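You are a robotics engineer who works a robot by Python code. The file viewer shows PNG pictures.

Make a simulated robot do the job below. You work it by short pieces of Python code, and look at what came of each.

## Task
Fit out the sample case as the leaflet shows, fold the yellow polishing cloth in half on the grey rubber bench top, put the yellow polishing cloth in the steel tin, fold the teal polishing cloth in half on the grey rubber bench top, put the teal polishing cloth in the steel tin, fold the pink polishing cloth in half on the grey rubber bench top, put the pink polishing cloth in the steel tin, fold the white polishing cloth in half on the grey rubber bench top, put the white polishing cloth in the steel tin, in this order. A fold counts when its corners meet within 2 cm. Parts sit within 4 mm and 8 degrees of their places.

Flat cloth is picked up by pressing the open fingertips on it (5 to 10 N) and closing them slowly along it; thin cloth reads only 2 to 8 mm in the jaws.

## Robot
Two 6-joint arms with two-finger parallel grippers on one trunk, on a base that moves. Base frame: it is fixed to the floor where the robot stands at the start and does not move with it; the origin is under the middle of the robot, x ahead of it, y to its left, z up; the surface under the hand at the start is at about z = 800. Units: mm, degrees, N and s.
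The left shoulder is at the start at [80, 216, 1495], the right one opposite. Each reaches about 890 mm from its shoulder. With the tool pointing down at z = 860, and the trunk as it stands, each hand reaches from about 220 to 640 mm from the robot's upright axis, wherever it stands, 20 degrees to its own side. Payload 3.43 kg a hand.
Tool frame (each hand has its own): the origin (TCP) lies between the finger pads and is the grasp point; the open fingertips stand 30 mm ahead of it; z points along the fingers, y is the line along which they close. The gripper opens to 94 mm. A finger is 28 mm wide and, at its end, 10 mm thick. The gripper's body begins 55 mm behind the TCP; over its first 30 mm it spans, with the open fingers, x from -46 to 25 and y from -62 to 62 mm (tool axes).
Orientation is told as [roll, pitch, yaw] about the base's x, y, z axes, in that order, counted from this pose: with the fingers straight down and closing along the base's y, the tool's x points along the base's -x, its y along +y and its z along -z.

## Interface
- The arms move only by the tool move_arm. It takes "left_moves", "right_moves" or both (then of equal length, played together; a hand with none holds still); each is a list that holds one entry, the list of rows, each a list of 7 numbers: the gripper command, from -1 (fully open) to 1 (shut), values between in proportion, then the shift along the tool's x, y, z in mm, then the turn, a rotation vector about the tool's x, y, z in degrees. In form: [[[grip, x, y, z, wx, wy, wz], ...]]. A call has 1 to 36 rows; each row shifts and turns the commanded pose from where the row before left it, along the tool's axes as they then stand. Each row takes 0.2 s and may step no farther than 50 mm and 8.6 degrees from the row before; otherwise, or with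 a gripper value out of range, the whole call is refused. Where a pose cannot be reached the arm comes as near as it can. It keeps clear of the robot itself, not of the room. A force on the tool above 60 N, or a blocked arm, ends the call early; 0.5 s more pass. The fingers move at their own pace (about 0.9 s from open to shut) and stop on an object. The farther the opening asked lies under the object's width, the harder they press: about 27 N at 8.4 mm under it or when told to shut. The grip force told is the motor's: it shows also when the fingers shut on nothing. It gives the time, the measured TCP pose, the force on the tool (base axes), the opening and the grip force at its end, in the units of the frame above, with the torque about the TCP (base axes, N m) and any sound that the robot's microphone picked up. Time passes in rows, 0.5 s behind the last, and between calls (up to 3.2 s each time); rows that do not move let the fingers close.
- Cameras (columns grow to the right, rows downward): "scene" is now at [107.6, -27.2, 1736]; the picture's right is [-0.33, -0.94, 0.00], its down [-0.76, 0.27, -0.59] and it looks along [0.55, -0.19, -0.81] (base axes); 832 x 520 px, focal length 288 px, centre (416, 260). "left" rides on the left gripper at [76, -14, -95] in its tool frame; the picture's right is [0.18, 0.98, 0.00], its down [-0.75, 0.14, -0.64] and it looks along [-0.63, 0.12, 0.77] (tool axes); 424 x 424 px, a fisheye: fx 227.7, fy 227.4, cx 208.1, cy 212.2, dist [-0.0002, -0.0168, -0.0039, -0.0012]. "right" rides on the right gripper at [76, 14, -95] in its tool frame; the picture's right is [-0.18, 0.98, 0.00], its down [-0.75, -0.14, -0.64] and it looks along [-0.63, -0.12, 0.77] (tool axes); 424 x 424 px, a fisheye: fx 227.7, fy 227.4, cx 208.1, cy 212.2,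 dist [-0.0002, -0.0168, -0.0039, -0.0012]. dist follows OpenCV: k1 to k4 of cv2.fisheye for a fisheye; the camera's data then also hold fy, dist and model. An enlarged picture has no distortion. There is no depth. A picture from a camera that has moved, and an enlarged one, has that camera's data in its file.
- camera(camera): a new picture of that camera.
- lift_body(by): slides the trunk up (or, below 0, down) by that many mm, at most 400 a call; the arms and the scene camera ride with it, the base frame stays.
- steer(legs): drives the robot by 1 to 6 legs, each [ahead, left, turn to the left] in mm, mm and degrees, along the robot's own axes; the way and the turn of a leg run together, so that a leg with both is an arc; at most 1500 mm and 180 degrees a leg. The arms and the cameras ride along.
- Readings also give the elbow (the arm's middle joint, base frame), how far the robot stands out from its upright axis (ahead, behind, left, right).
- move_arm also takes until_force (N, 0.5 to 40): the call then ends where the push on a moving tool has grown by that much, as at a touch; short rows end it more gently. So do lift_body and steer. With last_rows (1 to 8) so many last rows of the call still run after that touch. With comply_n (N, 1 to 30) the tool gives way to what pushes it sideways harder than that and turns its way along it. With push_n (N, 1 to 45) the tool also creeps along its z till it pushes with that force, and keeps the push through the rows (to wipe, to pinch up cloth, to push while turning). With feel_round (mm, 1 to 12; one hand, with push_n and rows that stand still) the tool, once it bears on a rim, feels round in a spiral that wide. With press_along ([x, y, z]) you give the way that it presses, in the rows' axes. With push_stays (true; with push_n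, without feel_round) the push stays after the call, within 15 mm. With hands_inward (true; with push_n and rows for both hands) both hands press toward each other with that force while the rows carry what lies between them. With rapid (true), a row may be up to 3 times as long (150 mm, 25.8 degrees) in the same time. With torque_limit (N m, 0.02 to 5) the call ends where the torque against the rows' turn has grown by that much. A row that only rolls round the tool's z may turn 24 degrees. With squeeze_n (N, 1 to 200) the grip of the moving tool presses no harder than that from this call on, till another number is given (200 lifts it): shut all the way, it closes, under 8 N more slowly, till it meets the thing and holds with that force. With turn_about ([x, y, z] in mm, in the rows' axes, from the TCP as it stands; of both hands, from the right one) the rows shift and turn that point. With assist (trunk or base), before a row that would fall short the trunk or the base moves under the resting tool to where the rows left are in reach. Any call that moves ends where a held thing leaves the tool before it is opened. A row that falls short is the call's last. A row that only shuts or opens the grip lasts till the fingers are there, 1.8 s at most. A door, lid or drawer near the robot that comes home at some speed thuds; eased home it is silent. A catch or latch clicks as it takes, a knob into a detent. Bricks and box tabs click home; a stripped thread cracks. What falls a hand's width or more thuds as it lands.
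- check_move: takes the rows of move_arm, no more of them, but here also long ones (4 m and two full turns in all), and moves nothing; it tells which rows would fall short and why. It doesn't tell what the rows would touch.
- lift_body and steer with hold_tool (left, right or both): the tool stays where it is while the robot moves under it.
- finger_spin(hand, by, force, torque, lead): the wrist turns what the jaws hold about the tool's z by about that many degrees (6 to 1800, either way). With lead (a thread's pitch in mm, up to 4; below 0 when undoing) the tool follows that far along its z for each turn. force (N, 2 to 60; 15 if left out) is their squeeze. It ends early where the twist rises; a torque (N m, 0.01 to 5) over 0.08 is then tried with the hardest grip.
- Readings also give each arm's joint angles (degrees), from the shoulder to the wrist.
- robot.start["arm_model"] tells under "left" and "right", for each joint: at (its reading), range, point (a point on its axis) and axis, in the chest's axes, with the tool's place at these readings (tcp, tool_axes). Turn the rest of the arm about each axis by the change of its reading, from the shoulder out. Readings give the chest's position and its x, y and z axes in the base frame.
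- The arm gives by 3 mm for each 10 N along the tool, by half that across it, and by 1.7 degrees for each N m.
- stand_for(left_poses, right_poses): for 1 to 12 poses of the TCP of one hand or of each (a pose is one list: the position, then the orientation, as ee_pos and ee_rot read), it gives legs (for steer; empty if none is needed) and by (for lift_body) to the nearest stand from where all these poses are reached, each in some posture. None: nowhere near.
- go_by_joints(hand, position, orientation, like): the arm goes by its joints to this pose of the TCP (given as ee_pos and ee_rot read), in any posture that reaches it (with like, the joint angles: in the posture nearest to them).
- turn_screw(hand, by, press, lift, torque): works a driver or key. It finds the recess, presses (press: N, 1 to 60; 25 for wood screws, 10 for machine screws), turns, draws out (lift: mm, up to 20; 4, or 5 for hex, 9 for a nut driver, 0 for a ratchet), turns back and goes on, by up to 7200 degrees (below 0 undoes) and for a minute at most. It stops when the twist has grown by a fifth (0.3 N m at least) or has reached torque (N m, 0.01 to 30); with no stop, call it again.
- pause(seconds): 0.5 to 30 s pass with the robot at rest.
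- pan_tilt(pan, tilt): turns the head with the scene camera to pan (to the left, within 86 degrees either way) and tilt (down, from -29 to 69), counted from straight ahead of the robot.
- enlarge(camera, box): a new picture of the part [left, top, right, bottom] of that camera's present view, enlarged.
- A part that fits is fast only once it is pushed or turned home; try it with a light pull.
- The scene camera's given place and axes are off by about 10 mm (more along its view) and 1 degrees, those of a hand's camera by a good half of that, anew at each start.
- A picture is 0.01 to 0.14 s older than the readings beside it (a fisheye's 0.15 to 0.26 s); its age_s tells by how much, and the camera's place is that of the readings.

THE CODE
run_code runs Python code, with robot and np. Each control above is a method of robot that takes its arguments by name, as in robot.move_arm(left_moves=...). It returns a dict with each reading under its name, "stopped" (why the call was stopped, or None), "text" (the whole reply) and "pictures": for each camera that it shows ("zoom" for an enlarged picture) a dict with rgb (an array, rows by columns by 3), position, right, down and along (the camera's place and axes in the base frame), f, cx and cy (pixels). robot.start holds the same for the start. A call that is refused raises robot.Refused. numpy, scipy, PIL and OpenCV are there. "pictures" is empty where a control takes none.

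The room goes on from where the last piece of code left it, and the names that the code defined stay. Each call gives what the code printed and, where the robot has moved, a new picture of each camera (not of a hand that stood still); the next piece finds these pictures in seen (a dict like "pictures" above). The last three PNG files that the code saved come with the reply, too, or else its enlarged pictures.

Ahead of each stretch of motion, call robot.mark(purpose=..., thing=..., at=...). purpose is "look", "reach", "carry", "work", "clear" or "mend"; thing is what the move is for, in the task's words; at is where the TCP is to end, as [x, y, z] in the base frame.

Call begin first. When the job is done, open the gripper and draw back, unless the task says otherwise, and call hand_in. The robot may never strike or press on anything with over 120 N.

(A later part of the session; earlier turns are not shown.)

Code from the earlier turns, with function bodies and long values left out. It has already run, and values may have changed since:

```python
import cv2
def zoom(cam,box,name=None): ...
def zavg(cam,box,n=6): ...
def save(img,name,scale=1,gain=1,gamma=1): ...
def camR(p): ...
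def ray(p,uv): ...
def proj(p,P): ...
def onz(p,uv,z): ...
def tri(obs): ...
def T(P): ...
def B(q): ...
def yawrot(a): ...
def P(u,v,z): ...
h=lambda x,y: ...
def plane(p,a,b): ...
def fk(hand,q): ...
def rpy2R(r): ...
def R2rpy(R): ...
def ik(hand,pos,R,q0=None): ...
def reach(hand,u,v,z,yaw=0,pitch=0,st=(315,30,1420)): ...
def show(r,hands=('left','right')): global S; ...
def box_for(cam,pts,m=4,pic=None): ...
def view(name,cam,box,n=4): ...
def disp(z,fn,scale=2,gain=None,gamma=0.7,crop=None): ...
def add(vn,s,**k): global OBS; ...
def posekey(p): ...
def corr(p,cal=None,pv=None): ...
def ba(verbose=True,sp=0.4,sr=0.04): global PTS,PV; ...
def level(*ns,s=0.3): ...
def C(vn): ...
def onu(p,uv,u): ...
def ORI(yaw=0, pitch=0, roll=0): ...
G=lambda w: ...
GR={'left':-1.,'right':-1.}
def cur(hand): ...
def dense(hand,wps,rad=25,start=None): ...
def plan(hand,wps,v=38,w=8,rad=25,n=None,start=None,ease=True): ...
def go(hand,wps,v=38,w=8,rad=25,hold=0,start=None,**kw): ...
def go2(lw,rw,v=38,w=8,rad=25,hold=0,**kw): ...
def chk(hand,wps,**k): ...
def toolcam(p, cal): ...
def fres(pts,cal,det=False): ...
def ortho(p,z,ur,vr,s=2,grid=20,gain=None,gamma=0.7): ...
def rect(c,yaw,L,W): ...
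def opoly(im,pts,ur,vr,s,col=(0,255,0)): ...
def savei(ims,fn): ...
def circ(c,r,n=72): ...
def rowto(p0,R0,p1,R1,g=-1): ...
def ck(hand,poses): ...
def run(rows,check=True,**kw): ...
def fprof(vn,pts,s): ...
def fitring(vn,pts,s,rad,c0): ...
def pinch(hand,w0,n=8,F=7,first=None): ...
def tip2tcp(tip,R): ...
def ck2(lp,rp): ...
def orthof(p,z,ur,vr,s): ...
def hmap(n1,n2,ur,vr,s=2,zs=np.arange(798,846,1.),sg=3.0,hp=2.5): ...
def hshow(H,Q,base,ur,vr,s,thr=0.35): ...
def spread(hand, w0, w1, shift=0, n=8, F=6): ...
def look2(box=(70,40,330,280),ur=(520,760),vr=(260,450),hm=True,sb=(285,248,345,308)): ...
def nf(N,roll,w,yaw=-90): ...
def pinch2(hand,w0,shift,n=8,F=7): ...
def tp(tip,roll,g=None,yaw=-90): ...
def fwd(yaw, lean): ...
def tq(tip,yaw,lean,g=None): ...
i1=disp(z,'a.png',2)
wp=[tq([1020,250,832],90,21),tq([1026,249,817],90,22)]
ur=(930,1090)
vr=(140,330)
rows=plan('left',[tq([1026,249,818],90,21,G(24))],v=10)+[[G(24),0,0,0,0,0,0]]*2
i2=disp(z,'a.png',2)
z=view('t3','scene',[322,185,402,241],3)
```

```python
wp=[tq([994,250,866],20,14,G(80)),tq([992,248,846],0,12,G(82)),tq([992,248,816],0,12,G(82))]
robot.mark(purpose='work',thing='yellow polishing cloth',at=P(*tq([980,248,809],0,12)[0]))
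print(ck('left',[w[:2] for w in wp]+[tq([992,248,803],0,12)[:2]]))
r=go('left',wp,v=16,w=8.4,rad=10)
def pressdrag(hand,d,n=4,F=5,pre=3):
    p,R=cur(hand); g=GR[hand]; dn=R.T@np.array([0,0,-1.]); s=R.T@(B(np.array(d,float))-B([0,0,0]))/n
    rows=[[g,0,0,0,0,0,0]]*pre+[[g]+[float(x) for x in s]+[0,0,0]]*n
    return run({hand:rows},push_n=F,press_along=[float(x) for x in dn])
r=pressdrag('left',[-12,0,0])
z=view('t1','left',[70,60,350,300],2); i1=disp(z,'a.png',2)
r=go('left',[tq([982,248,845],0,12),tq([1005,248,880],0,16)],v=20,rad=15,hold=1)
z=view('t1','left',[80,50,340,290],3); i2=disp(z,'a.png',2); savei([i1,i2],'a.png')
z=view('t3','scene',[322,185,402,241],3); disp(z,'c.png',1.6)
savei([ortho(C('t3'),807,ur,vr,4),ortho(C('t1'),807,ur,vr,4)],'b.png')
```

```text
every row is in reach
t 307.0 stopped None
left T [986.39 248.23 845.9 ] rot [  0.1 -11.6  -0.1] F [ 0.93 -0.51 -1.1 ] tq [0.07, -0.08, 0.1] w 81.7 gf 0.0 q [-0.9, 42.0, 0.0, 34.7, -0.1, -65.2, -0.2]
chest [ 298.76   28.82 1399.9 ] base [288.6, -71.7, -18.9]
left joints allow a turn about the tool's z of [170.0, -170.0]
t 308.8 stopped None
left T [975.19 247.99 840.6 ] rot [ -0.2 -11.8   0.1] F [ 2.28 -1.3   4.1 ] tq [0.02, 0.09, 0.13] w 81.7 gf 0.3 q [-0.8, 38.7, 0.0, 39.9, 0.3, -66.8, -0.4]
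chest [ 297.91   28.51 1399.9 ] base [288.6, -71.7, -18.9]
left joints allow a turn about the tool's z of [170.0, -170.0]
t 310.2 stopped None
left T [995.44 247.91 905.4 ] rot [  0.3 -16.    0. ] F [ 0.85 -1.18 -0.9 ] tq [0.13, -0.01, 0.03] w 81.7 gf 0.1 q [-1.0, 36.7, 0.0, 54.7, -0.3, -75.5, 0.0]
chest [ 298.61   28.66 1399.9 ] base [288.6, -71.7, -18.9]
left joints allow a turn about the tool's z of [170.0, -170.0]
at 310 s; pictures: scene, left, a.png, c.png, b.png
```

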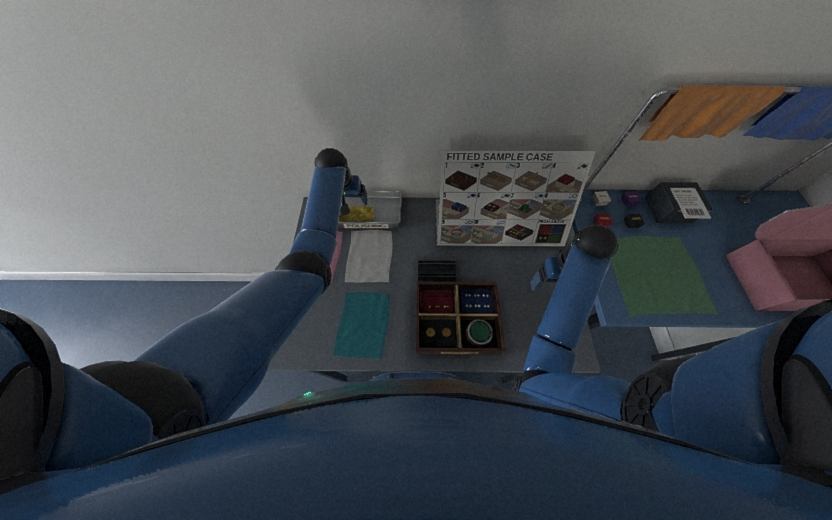

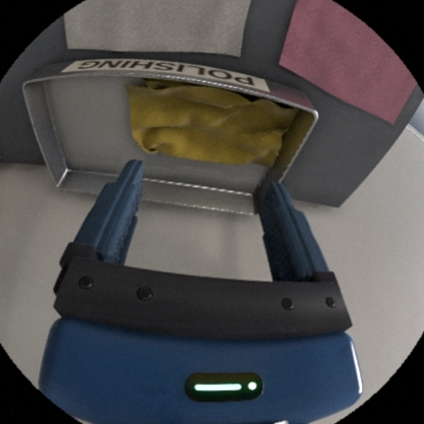

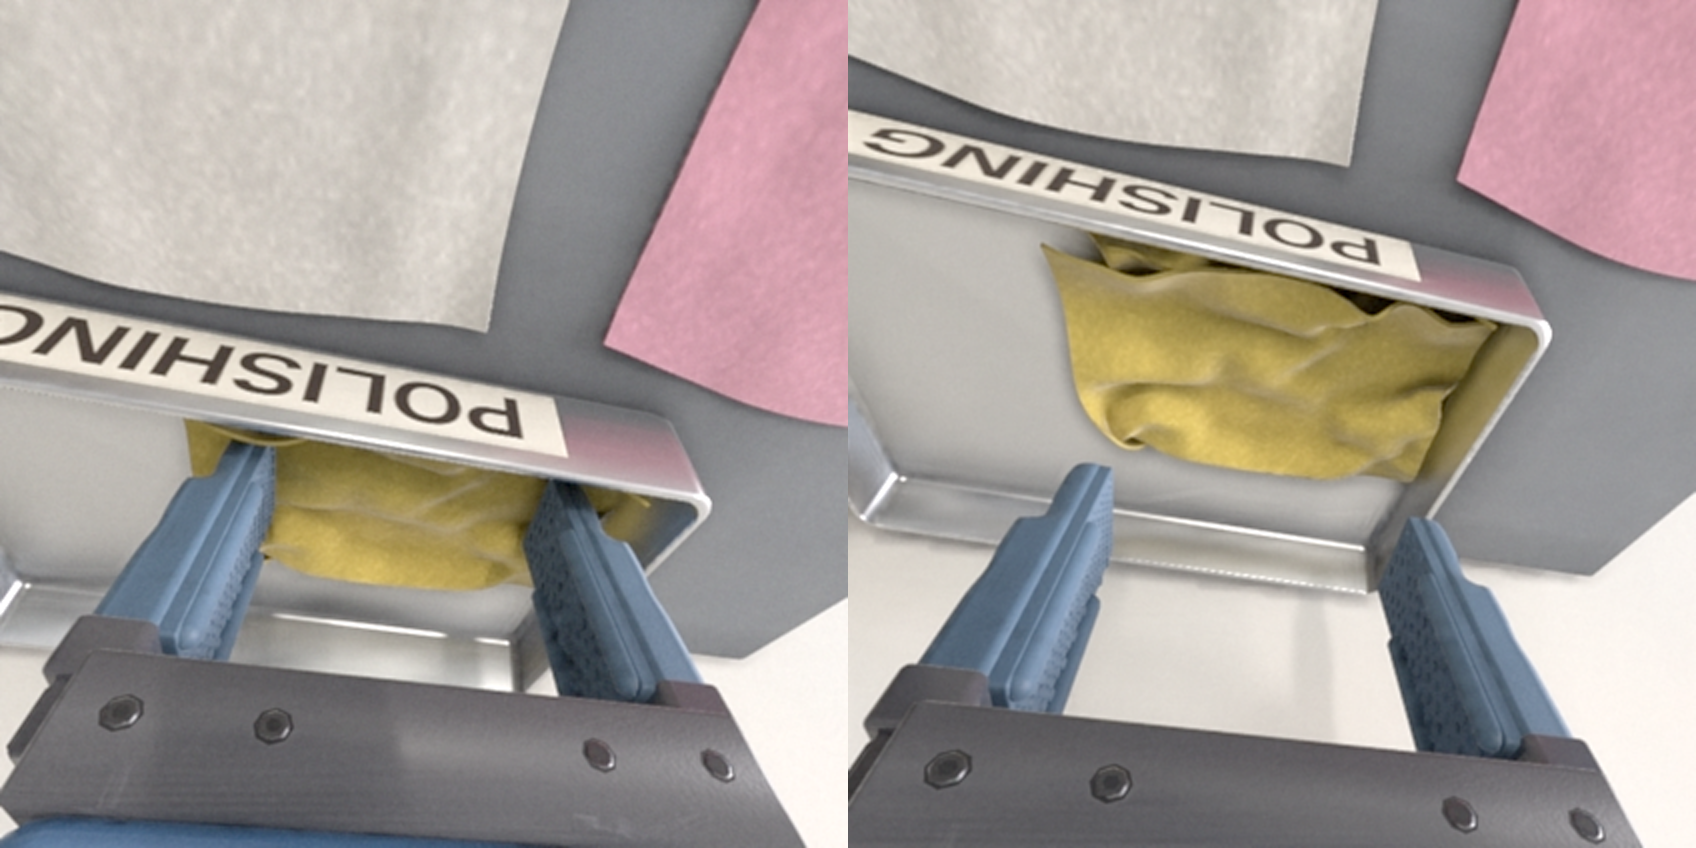

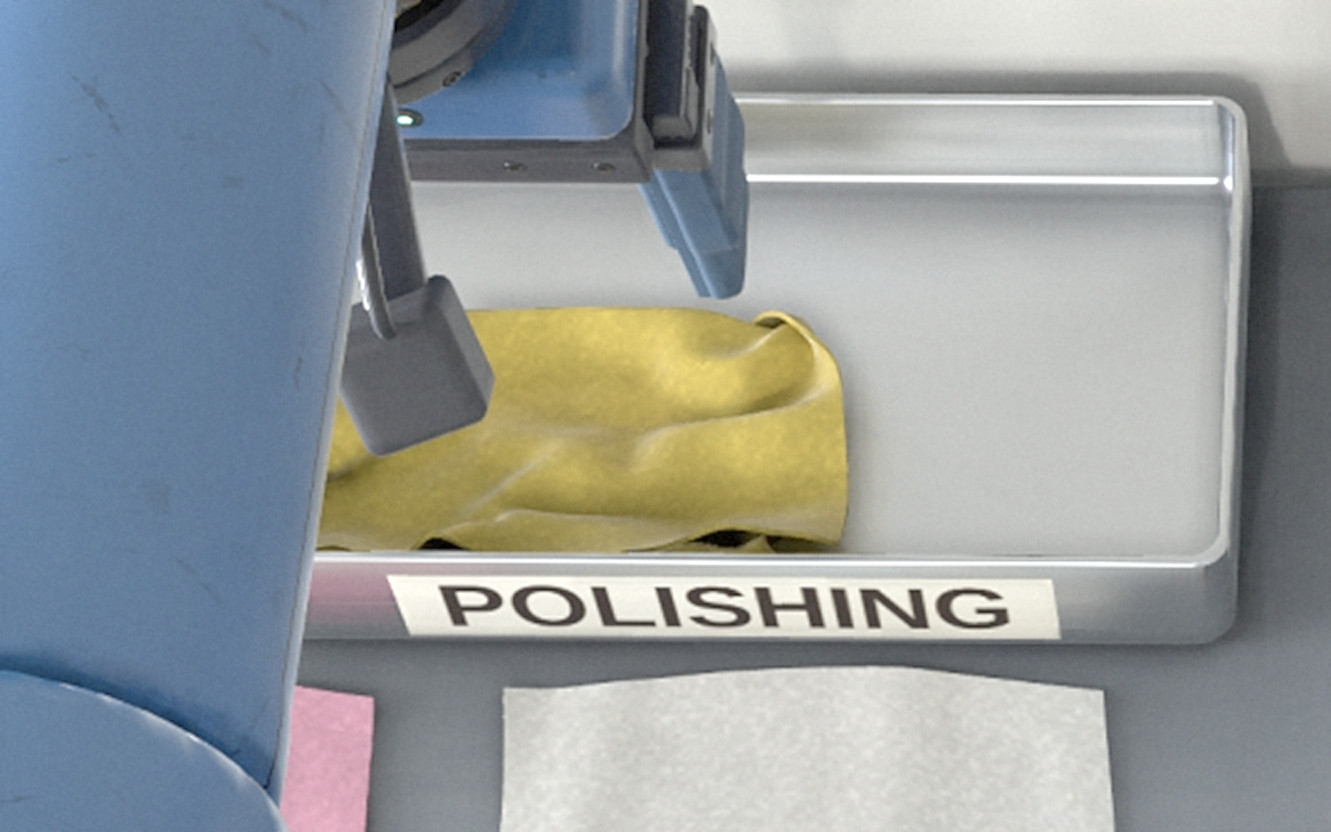

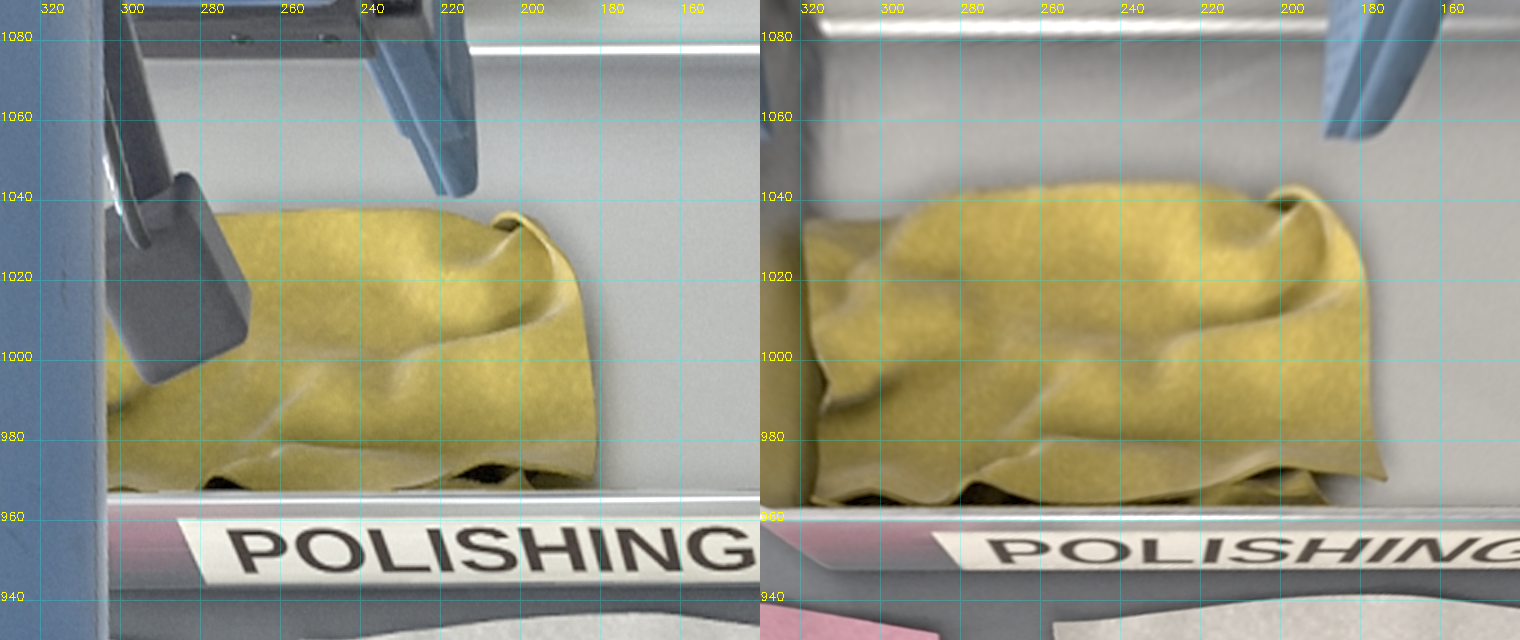

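```python
c1,c3=C('t1'),C('t3')
Pp,e=tri([(c1,np.array((194,244))/2),(c3,np.array((838,545))/1.6)]); print('A',T(Pp).round(1),np.round(e,1))
for zz in (810,815,820,825): print('B',T(onz(c1,np.array((1496-848,326))/2,zz)).round(1))
for le in (0,3,6,9):
    print(le,ck('left',[tq([980,196,802],-90,le)[:2]])[:260])
```

```text
A [961.8 179.2 821.1] [1.3 1.3]
B [963.3 315.2 810. ]
B [961.1 312.6 815. ]
B [958.9 310.1 820. ]
B [956.7 307.6 825. ]
0 left hand would fall short: row 1 (row 1: the arm is stretched; short by 29.0 mm and 29.0 degrees; the last pose is in reach with the trunk moved by -50.0 mm; with assist the robot looks for a place from which the rows are in reach)
3 left hand would fall short: row 1 (row 1: the arm is stretched; short by 17.0 mm and 16.0 degrees; the last pose is in reach with the trunk moved by -150.0 mm; with assist the robot looks for a place from which the rows are in reach)
6 left hand would fall short: row 1 (row 1: the arm is stretched; short by 4.0 mm and 3.0 degrees; the last pose is in reach with the trunk moved by -150.0 mm; with assist the robot looks for a place from which the rows are in reach)
9 every row is in reach
at 310 s; pictures: scene
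```

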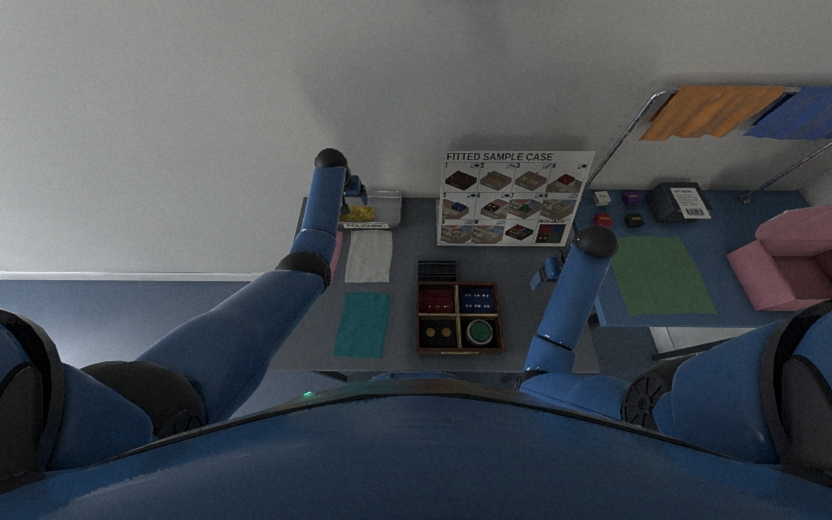

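```python
wp=[tq([1003,240,872],-90,14,G(10))]
robot.mark(purpose='work',thing='yellow polishing cloth',at=P(*tq([978,181,808],-90,9)[0]))
r=go('left',wp,v=20,w=8.4,hold=1)
z=view('t1','left',[130,50,330,250],4); i2=disp(z,'a.png',2,gamma=0.55)
z=view('t3','scene',[322,185,402,241],3)
savei([ortho(C('t3'),807,ur,vr,4),ortho(C('t1'),807,ur,vr,4,gamma=0.55)],'b.png')
```

```text
t 313.0 stopped None
left T [996.26 240.12 900.3 ] rot [ 14.1   0.  -90.2] F [ 1.12 -1.61 -0.7 ] tq [0.23, -0.09, 0.09] w 9.5 gf 0.1 q [-1.7, 38.5, 0.0, 50.9, -0.1, -75.3, -89.6]
chest [ 298.7    28.69 1399.9 ] base [288.6, -71.7, -18.9]
left joints allow a turn about the tool's z of [80.0, -260.0]
at 313 s; pictures: scene, left, a.png, b.png
```

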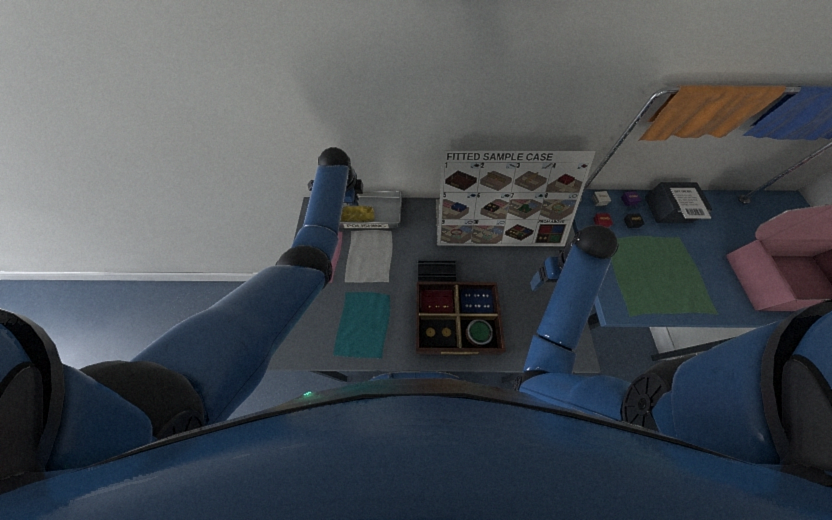

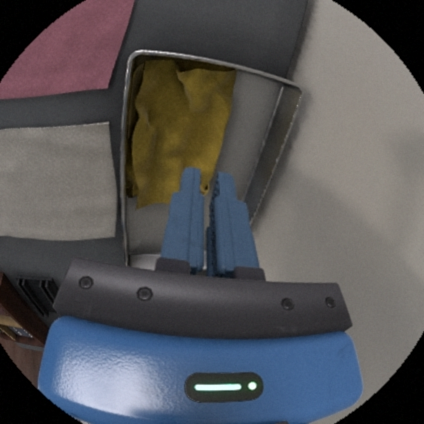

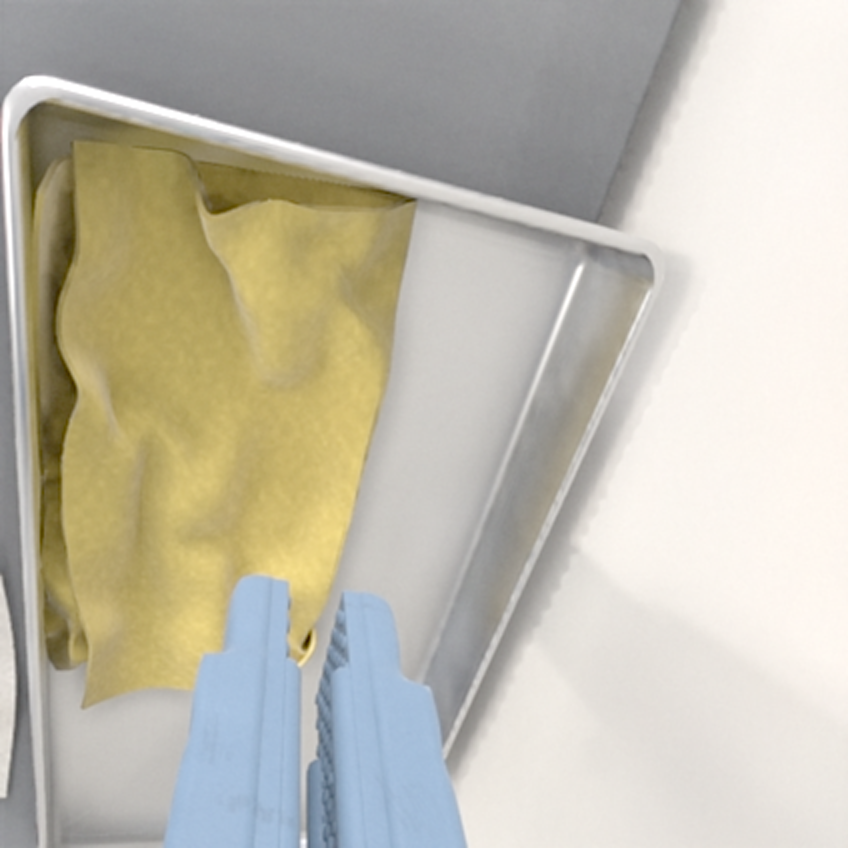

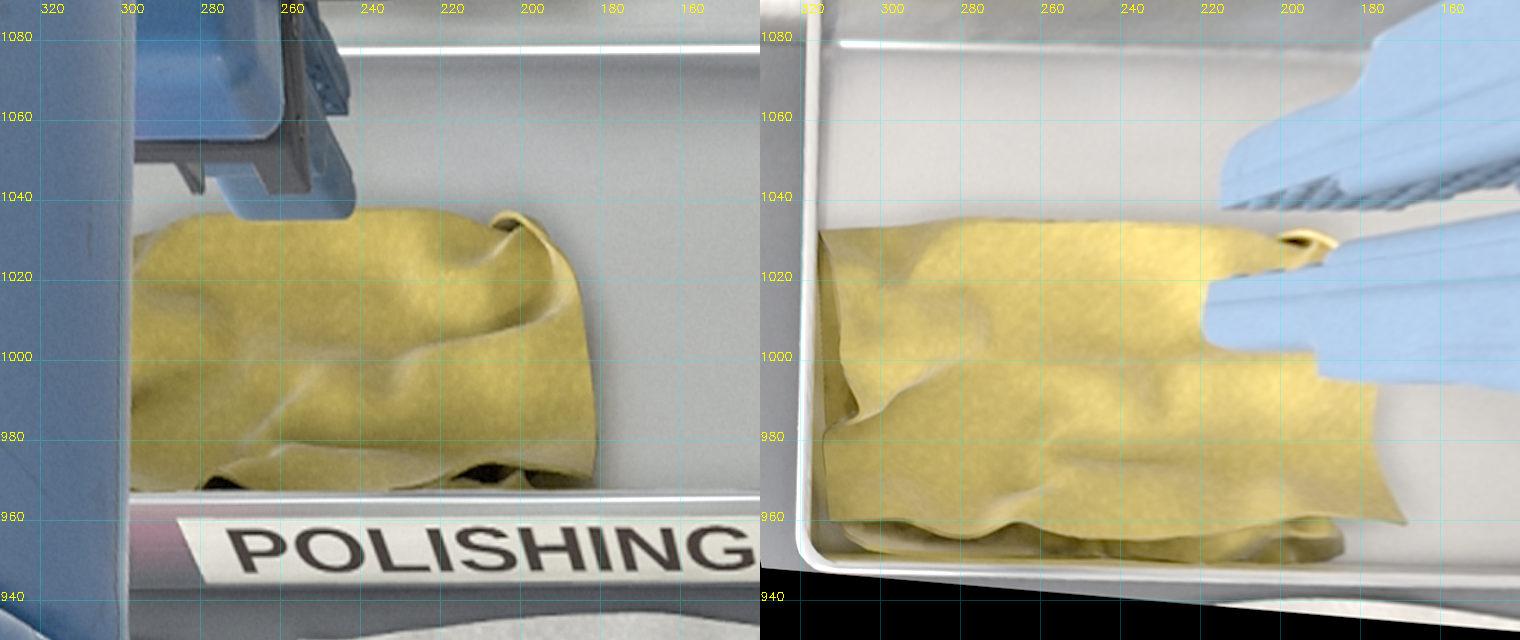

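```python
z=view('t4','left',[122,52,172,102],10); i1=disp(z,'a.png',2,gamma=0.6)
z=view('t5','left',[115,175,160,220],10); i2=disp(z,'a.png',2,gamma=0.6)
savei([i1,i2],'a.png')
```

```text
at 313 s; pictures: a.png
```

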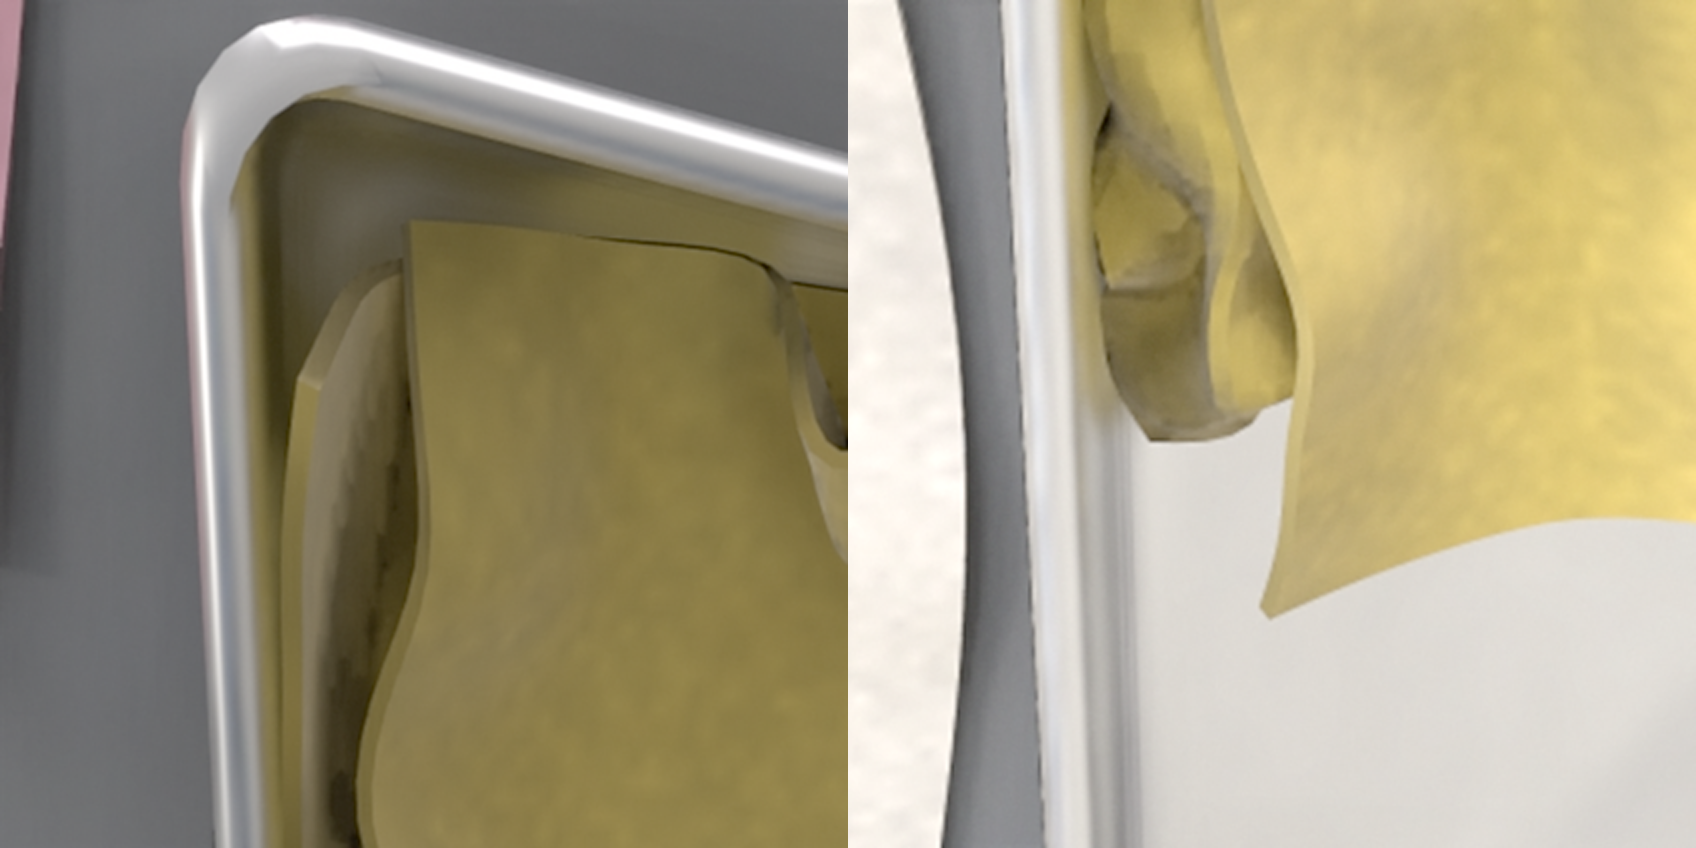

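```python
wp=[tq([980,184,850],-90,10,G(0)),tq([977,183,816],-90,9,G(0))]
robot.mark(purpose='work',thing='yellow polishing cloth',at=P(*tq([972,184,808],-90,9)[0]))
r=go('left',wp,v=16,rad=12)
r=pressdrag('left',[-5,1,0],n=3,F=5)
z=view('t1','left',[100,90,300,290],1); i1=disp(z,'a.png',2)
r=go('left',[tq([975,184,850],-90,9),tq([992,205,875],-90,12,G(30))],v=20,rad=15,hold=1)
z=view('t1','left',[100,20,320,240],4); i2=disp(z,'a.png',2); savei([i1,i2],'a.png')
z=view('t3','scene',[322,185,402,241],3); disp(z,'c.png',1.6)
savei([ortho(C('t3'),807,ur,vr,4),ortho(C('t1'),807,ur,vr,4)],'b.png')
```

```text
t 314.7 stopped None
left T [972.03 182.14 846.6 ] rot [  9.3   0.1 -89.8] F [1.51 0.23 0.5 ] tq [0.18, 0.17, 0.03] w 0.0 gf 21.2 q [-7.6, 40.8, 0.0, 37.4, -1.2, -69.1, -83.0]
chest [ 298.67   28.79 1399.9 ] base [288.6, -71.7, -18.9]
left joints allow a turn about the tool's z of [90.0, -250.0]
t 316.2 stopped None
left T [968.45 183.18 839.3 ] rot [  9.    0.1 -89.8] F [ 2.14 -0.92  4.8 ] tq [0.28, 0.01, -0.04] w 0.0 gf 20.5 q [-7.5, 40.9, 0.0, 35.9, -1.2, -67.8, -83.1]
chest [ 298.04   28.45 1400.  ] base [288.6, -71.7, -18.9]
left joints allow a turn about the tool's z of [90.0, -250.0]
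t 317.7 stopped None
left T [984.93 205.46 902.2 ] rot [ 11.7  -0.2 -90.3] F [ 0.79 -0.99 -2.3 ] tq [0.21, 0.0, 0.04] w 30.0 gf 0.1 q [-5.1, 38.0, 0.0, 52.5, -0.6, -78.8, -86.2]
chest [ 298.64   28.56 1399.9 ] base [288.6, -71.7, -18.9]
left joints allow a turn about the tool's z of [80.0, -250.0]
at 318 s; pictures: scene, left, a.png, c.png, b.png
```

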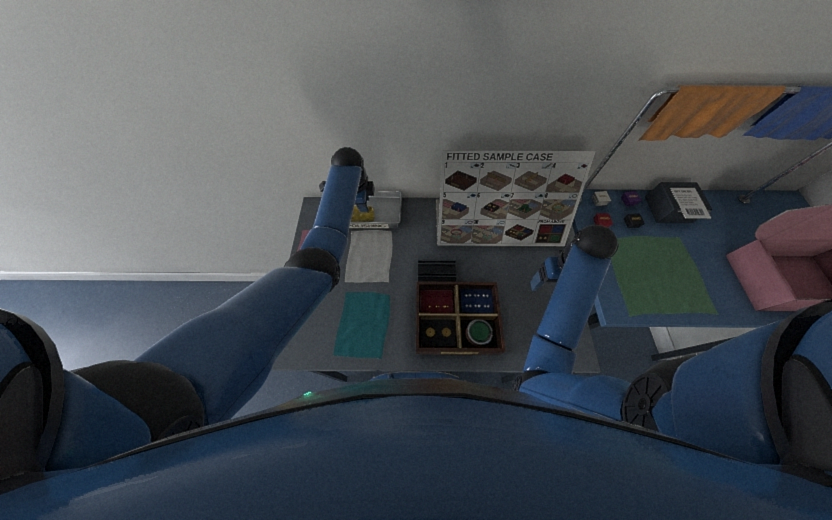

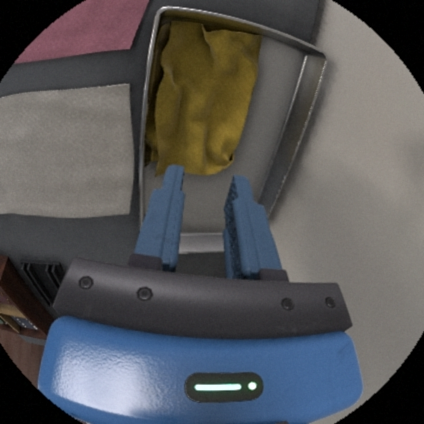

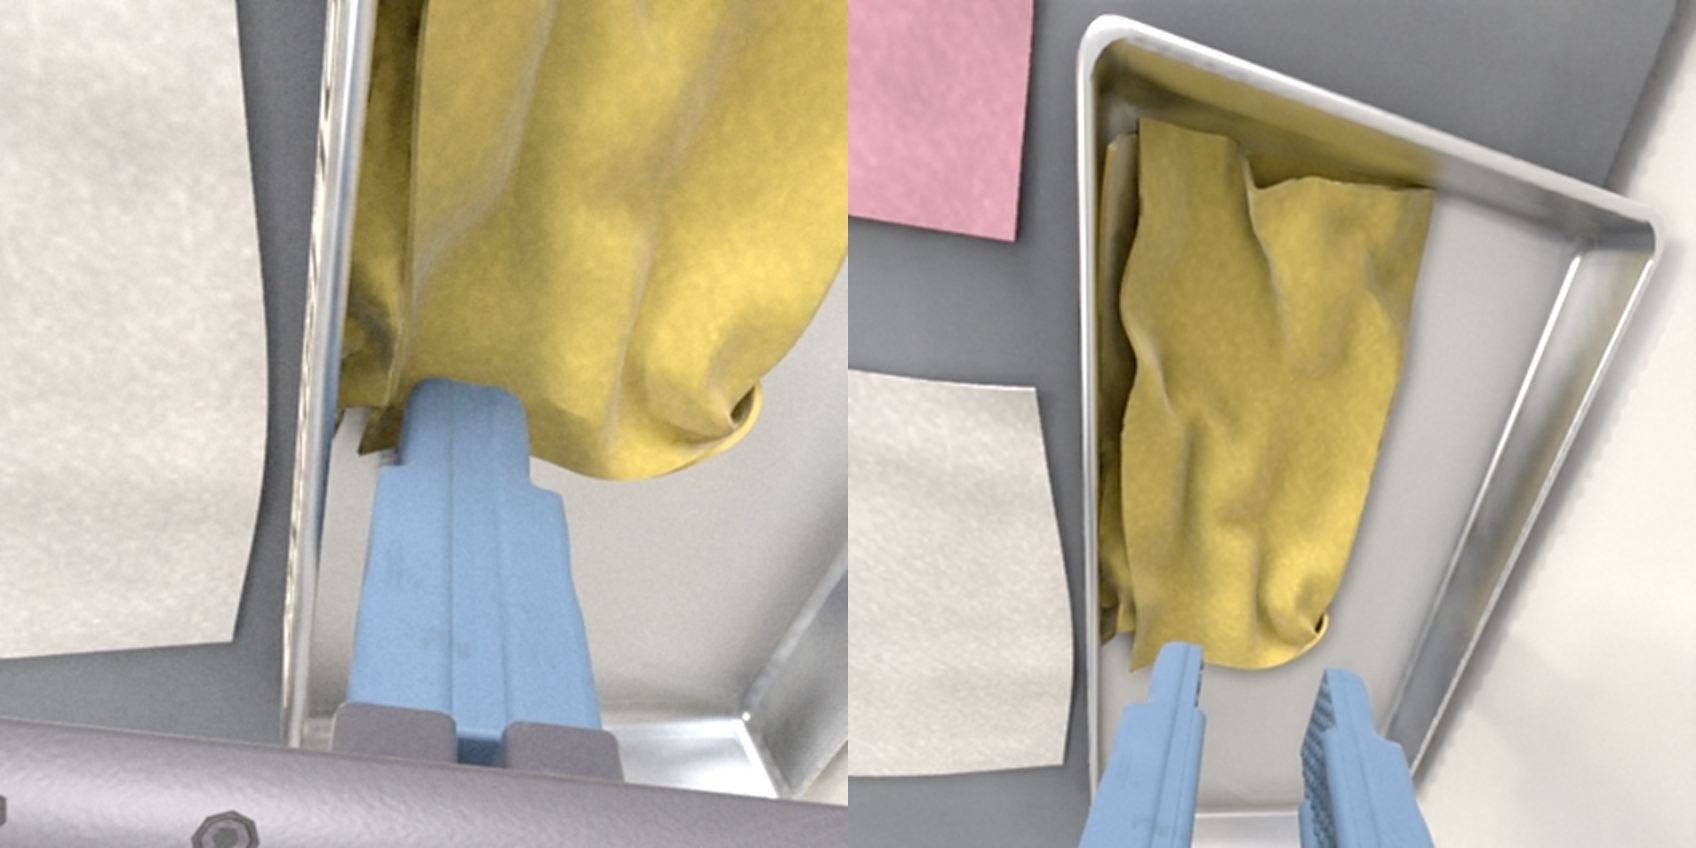

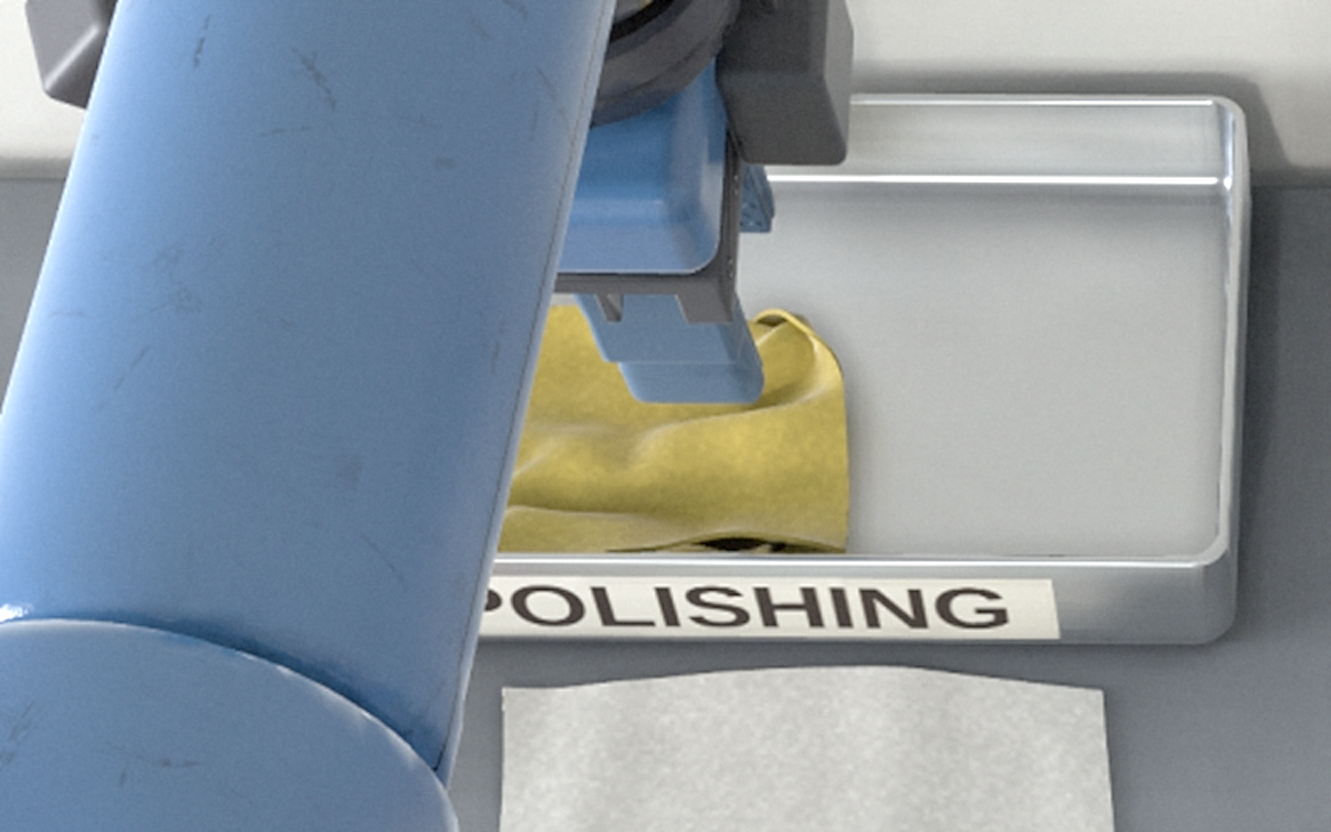

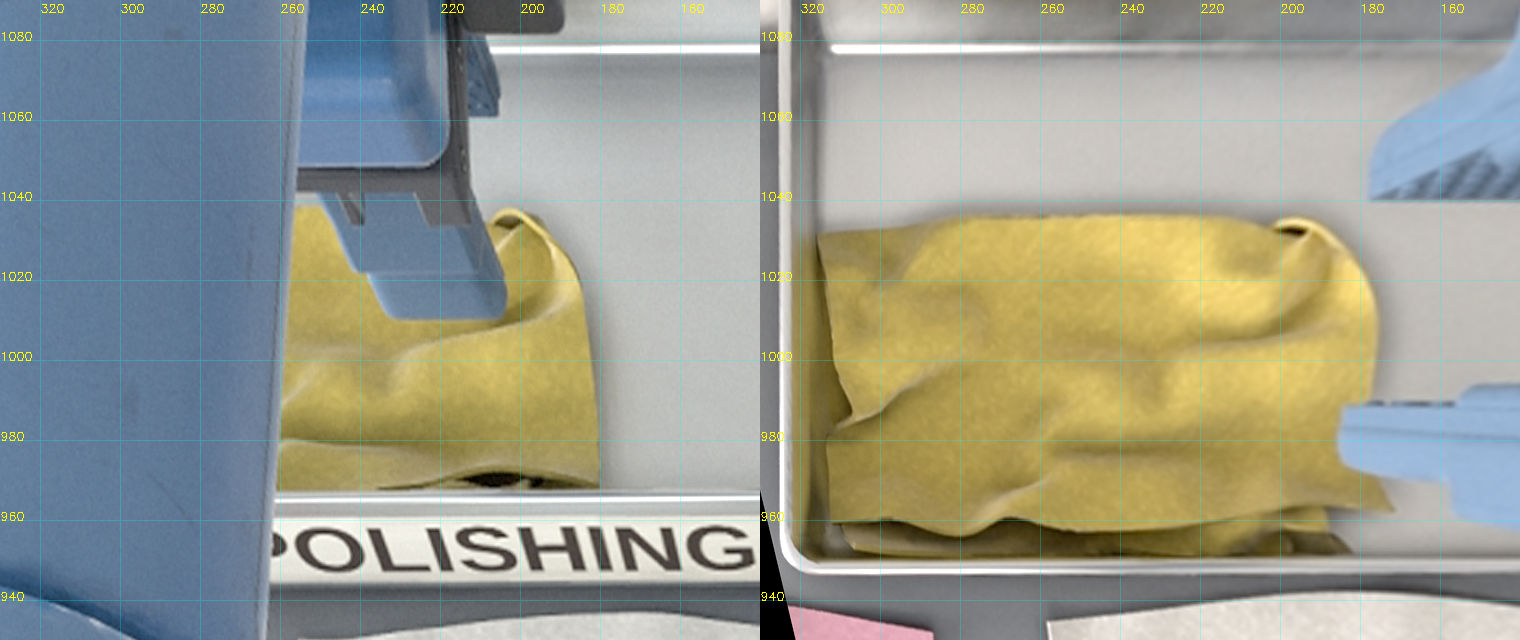

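```python
z=view('g3','scene',[312,286,416,364],4)
ur=(500,730);vr=(90,285)
im=ortho(C('g3'),802.5,ur,vr,4); savei([im],'a.png')
def cmask(im,kind):
    im=np.asarray(im,np.float32); r,g,b=im[...,0],im[...,1],im[...,2]; s=r+g+b+1
    return {'teal':(g+b-2*r)/s>0.12,'pink':(r-g)/s>0.06,'yellow':(r+g-2*b)/s>0.15}[kind]
def outline(name,kind,ur,vr,z=802.5,s=4):
    m=cmask(orthof(C(name),z,ur,vr,s),kind).astype(np.uint8)
    c=max(cv2.findContours(m,cv2.RETR_EXTERNAL,cv2.CHAIN_APPROX_NONE)[0],key=len)[:,0].astype(float)
    pts=np.stack([ur[1]-(c[:,1]+.5)/s,vr[1]-(c[:,0]+.5)/s],1)
    cs={k:pts[(pts@np.array(d)).argmax()].round(1) for k,d in dict(FL=(-1,1),FR=(-1,-1),BL=(1,1),BR=(1,-1)).items()}
    return pts,cs
pts,cs=outline('g3','teal',ur,vr); print(cs)
for v in (150,170,192,215,235):
    q=pts[np.abs(pts[:,1]-v)<0.6,0]; print(v,q.min().round(1),q.max().round(1))
```

```text
{'FL': array([526.6, 261.9]), 'FR': array([518.4, 124.1]), 'BL': array([712.9, 249.4]), 'BR': array([704.9, 111.9])}
150 520.6 712.4
170 521.1 714.9
192 521.4 715.1
215 522.4 713.9
235 524.1 713.4
at 318 s; pictures: a.png
```

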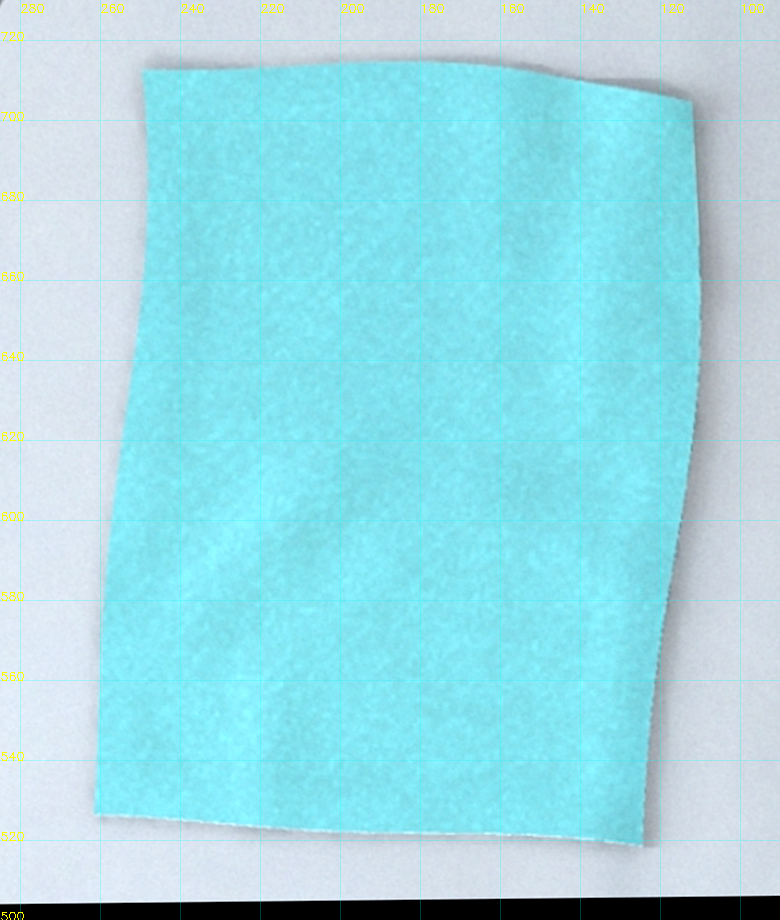

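```python
class Fr:
    def __init__(s,O,ang): s.O=np.array(O,float); s.ang=ang; s.a=np.array([np.cos(np.radians(ang)),np.sin(np.radians(ang))]); s.b=np.array([-s.a[1],s.a[0]])
    def p(s,x,z,y=0): q=s.O+s.a*x+s.b*y; return np.array([q[0],q[1],z])
    def w(s,x,z,roll=0,g=None,y=0): return (s.p(x,z,y),ORI(-90+s.ang,0,roll),g)
    def loc(s,q): d=np.array(q[:2])-s.O; return np.array([d@s.a,d@s.b]).round(1)
Ft=Fr([522,193],-3.8)
appr=[([900,200,915],fwd(-90,8),G(36)),Ft.w(60,900,0,G(36)),Ft.w(24,870,0,G(36)),Ft.w(24,837,0,G(36))]
arc=[Ft.w(29,858),Ft.w(53,884,-4),Ft.w(92,895,-8),Ft.w(131,877,-14),Ft.w(154,847,-21)]
print(ck('left',[w[:2] for w in appr+[Ft.w(24,829)]+arc]))
chk('left',appr,v=40,rad=30)
```

```text
left hand would fall short: row 9, 10 (row 9: joint 5 at its end (1 is at the shoulder); short by 32.0 mm and 5.0 degrees; the last pose is in reach with the trunk moved by 50.0 mm; with assist the robot looks for a place from which the rows are in reach)
every row is in reach
at 318 s; pictures: scene
```

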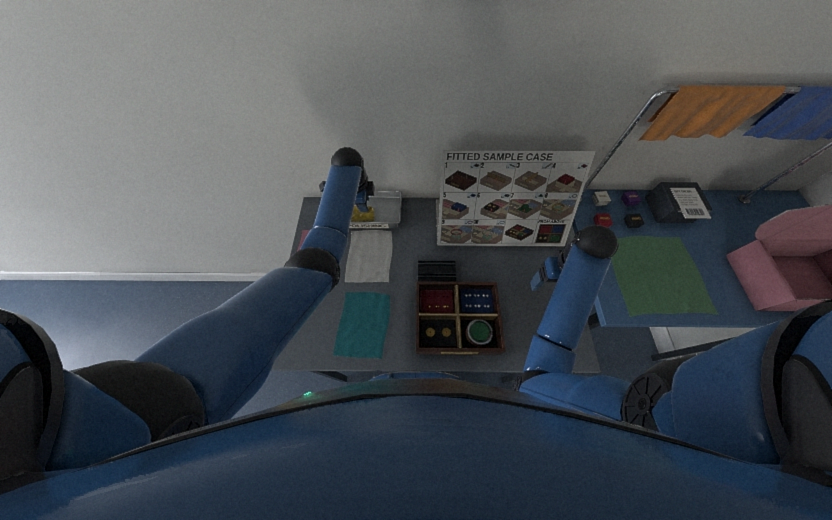

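```python
base=[w[:2] for w in appr]
for r1,r2,r3 in [(-6,-10,-16),(-6,-11,-18),(-7,-12,-19),(-8,-12,-21)]:
    arc=[Ft.w(29,858),Ft.w(53,884,-3),Ft.w(92,895,r1),Ft.w(131,877,r2),Ft.w(154,847,r3)]
    print(r1,r2,r3,ck('left',base+[w[:2] for w in arc])[:170])
```

```text
-6 -10 -16 every row is in reach
-6 -11 -18 every row is in reach
-7 -12 -19 every row is in reach
-8 -12 -21 left hand would fall short: row 9 (row 9: joint 5 at its end (1 is at the shoulder); short by 35.0 mm and 8.0 degrees; the last pose is in reach with the trunk moved by 5
at 318 s; pictures: scene
```

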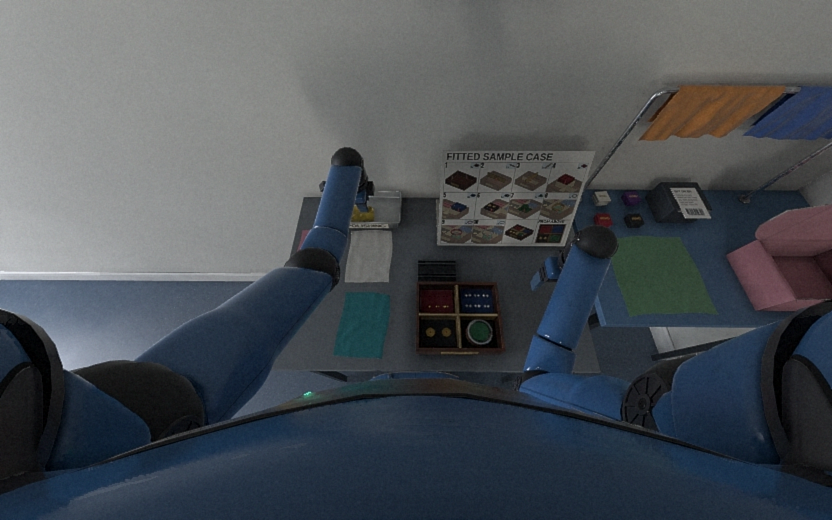

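```python
robot.mark(purpose='reach',thing='teal polishing cloth',at=P(*Ft.p(24,833)))
r=go('left',appr,v=40,rad=30)
r=pinch('left',36,n=8)
z=view('n1','left',[90,60,350,320],1); i1=disp(z,'a.png',2)
arc=[Ft.w(29,860),Ft.w(53,886,-3),Ft.w(92,896,-6),Ft.w(131,879,-11),Ft.w(152,850,-18)]
robot.mark(purpose='work',thing='teal polishing cloth',at=P(*arc[-1][0]))
r=go('left',arc,v=12,rad=20,hold=1)
z=view('t1','left',[90,60,350,320],2); i2=disp(z,'a.png',2); savei([i1,i2],'a.png')
z=view('t3','scene',[312,280,416,358],2); disp(z,'c.png',1.6)
ur=(570,740);vr=(90,285)
savei([ortho(C('t3'),803,ur,vr,4),ortho(C('t1'),803,ur,vr,4)],'b.png')
```

```text
t 320.9 stopped None
left T [545.78 190.45 834.9 ] rot [  0.3   0.1 -93.5] F [ 2.25 -0.03  0.  ] tq [0.03, 0.23, 0.14] w 36.0 gf 0.2 q [-19.2, -28.4, 0.0, 120.8, -0.1, -92.1, -75.4]
chest [ 299.02   28.7  1399.9 ] base [288.6, -71.7, -18.9]
left joints allow a turn about the tool's z of [90.0, -240.0]
t 329.5 stopped None
left T [544.55 190.32 831.6 ] rot [ -0.2   0.2 -93.5] F [-1.66 -0.71  7.2 ] tq [0.17, 0.32, 0.09] w 7.4 gf 8.6 q [-19.3, -28.1, 0.0, 120.0, -0.1, -92.2, -75.4]
chest [ 297.47   28.56 1399.9 ] base [288.6, -71.6, -18.9]
left_mean force [-1.15, 0.07, 6.8]
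right_mean force [-0.31, -0.79, -0.07]
left joints allow a turn about the tool's z of [90.0, -240.0]
t 333.1 stopped None
left T [675.38 182.6  849.  ] rot [-17.7  -0.2 -94. ] F [1.89 0.37 0.2 ] tq [0.01, 0.25, 0.08] w 7.2 gf 7.8 q [-11.5, 2.0, 0.0, 95.6, 2.4, -115.2, -82.9]
chest [ 298.48   28.72 1399.9 ] base [288.6, -71.7, -18.9]
left joints allow a turn about the tool's z of [90.0, -250.0]
at 333 s; pictures: scene, left, a.png, c.png, b.png
```

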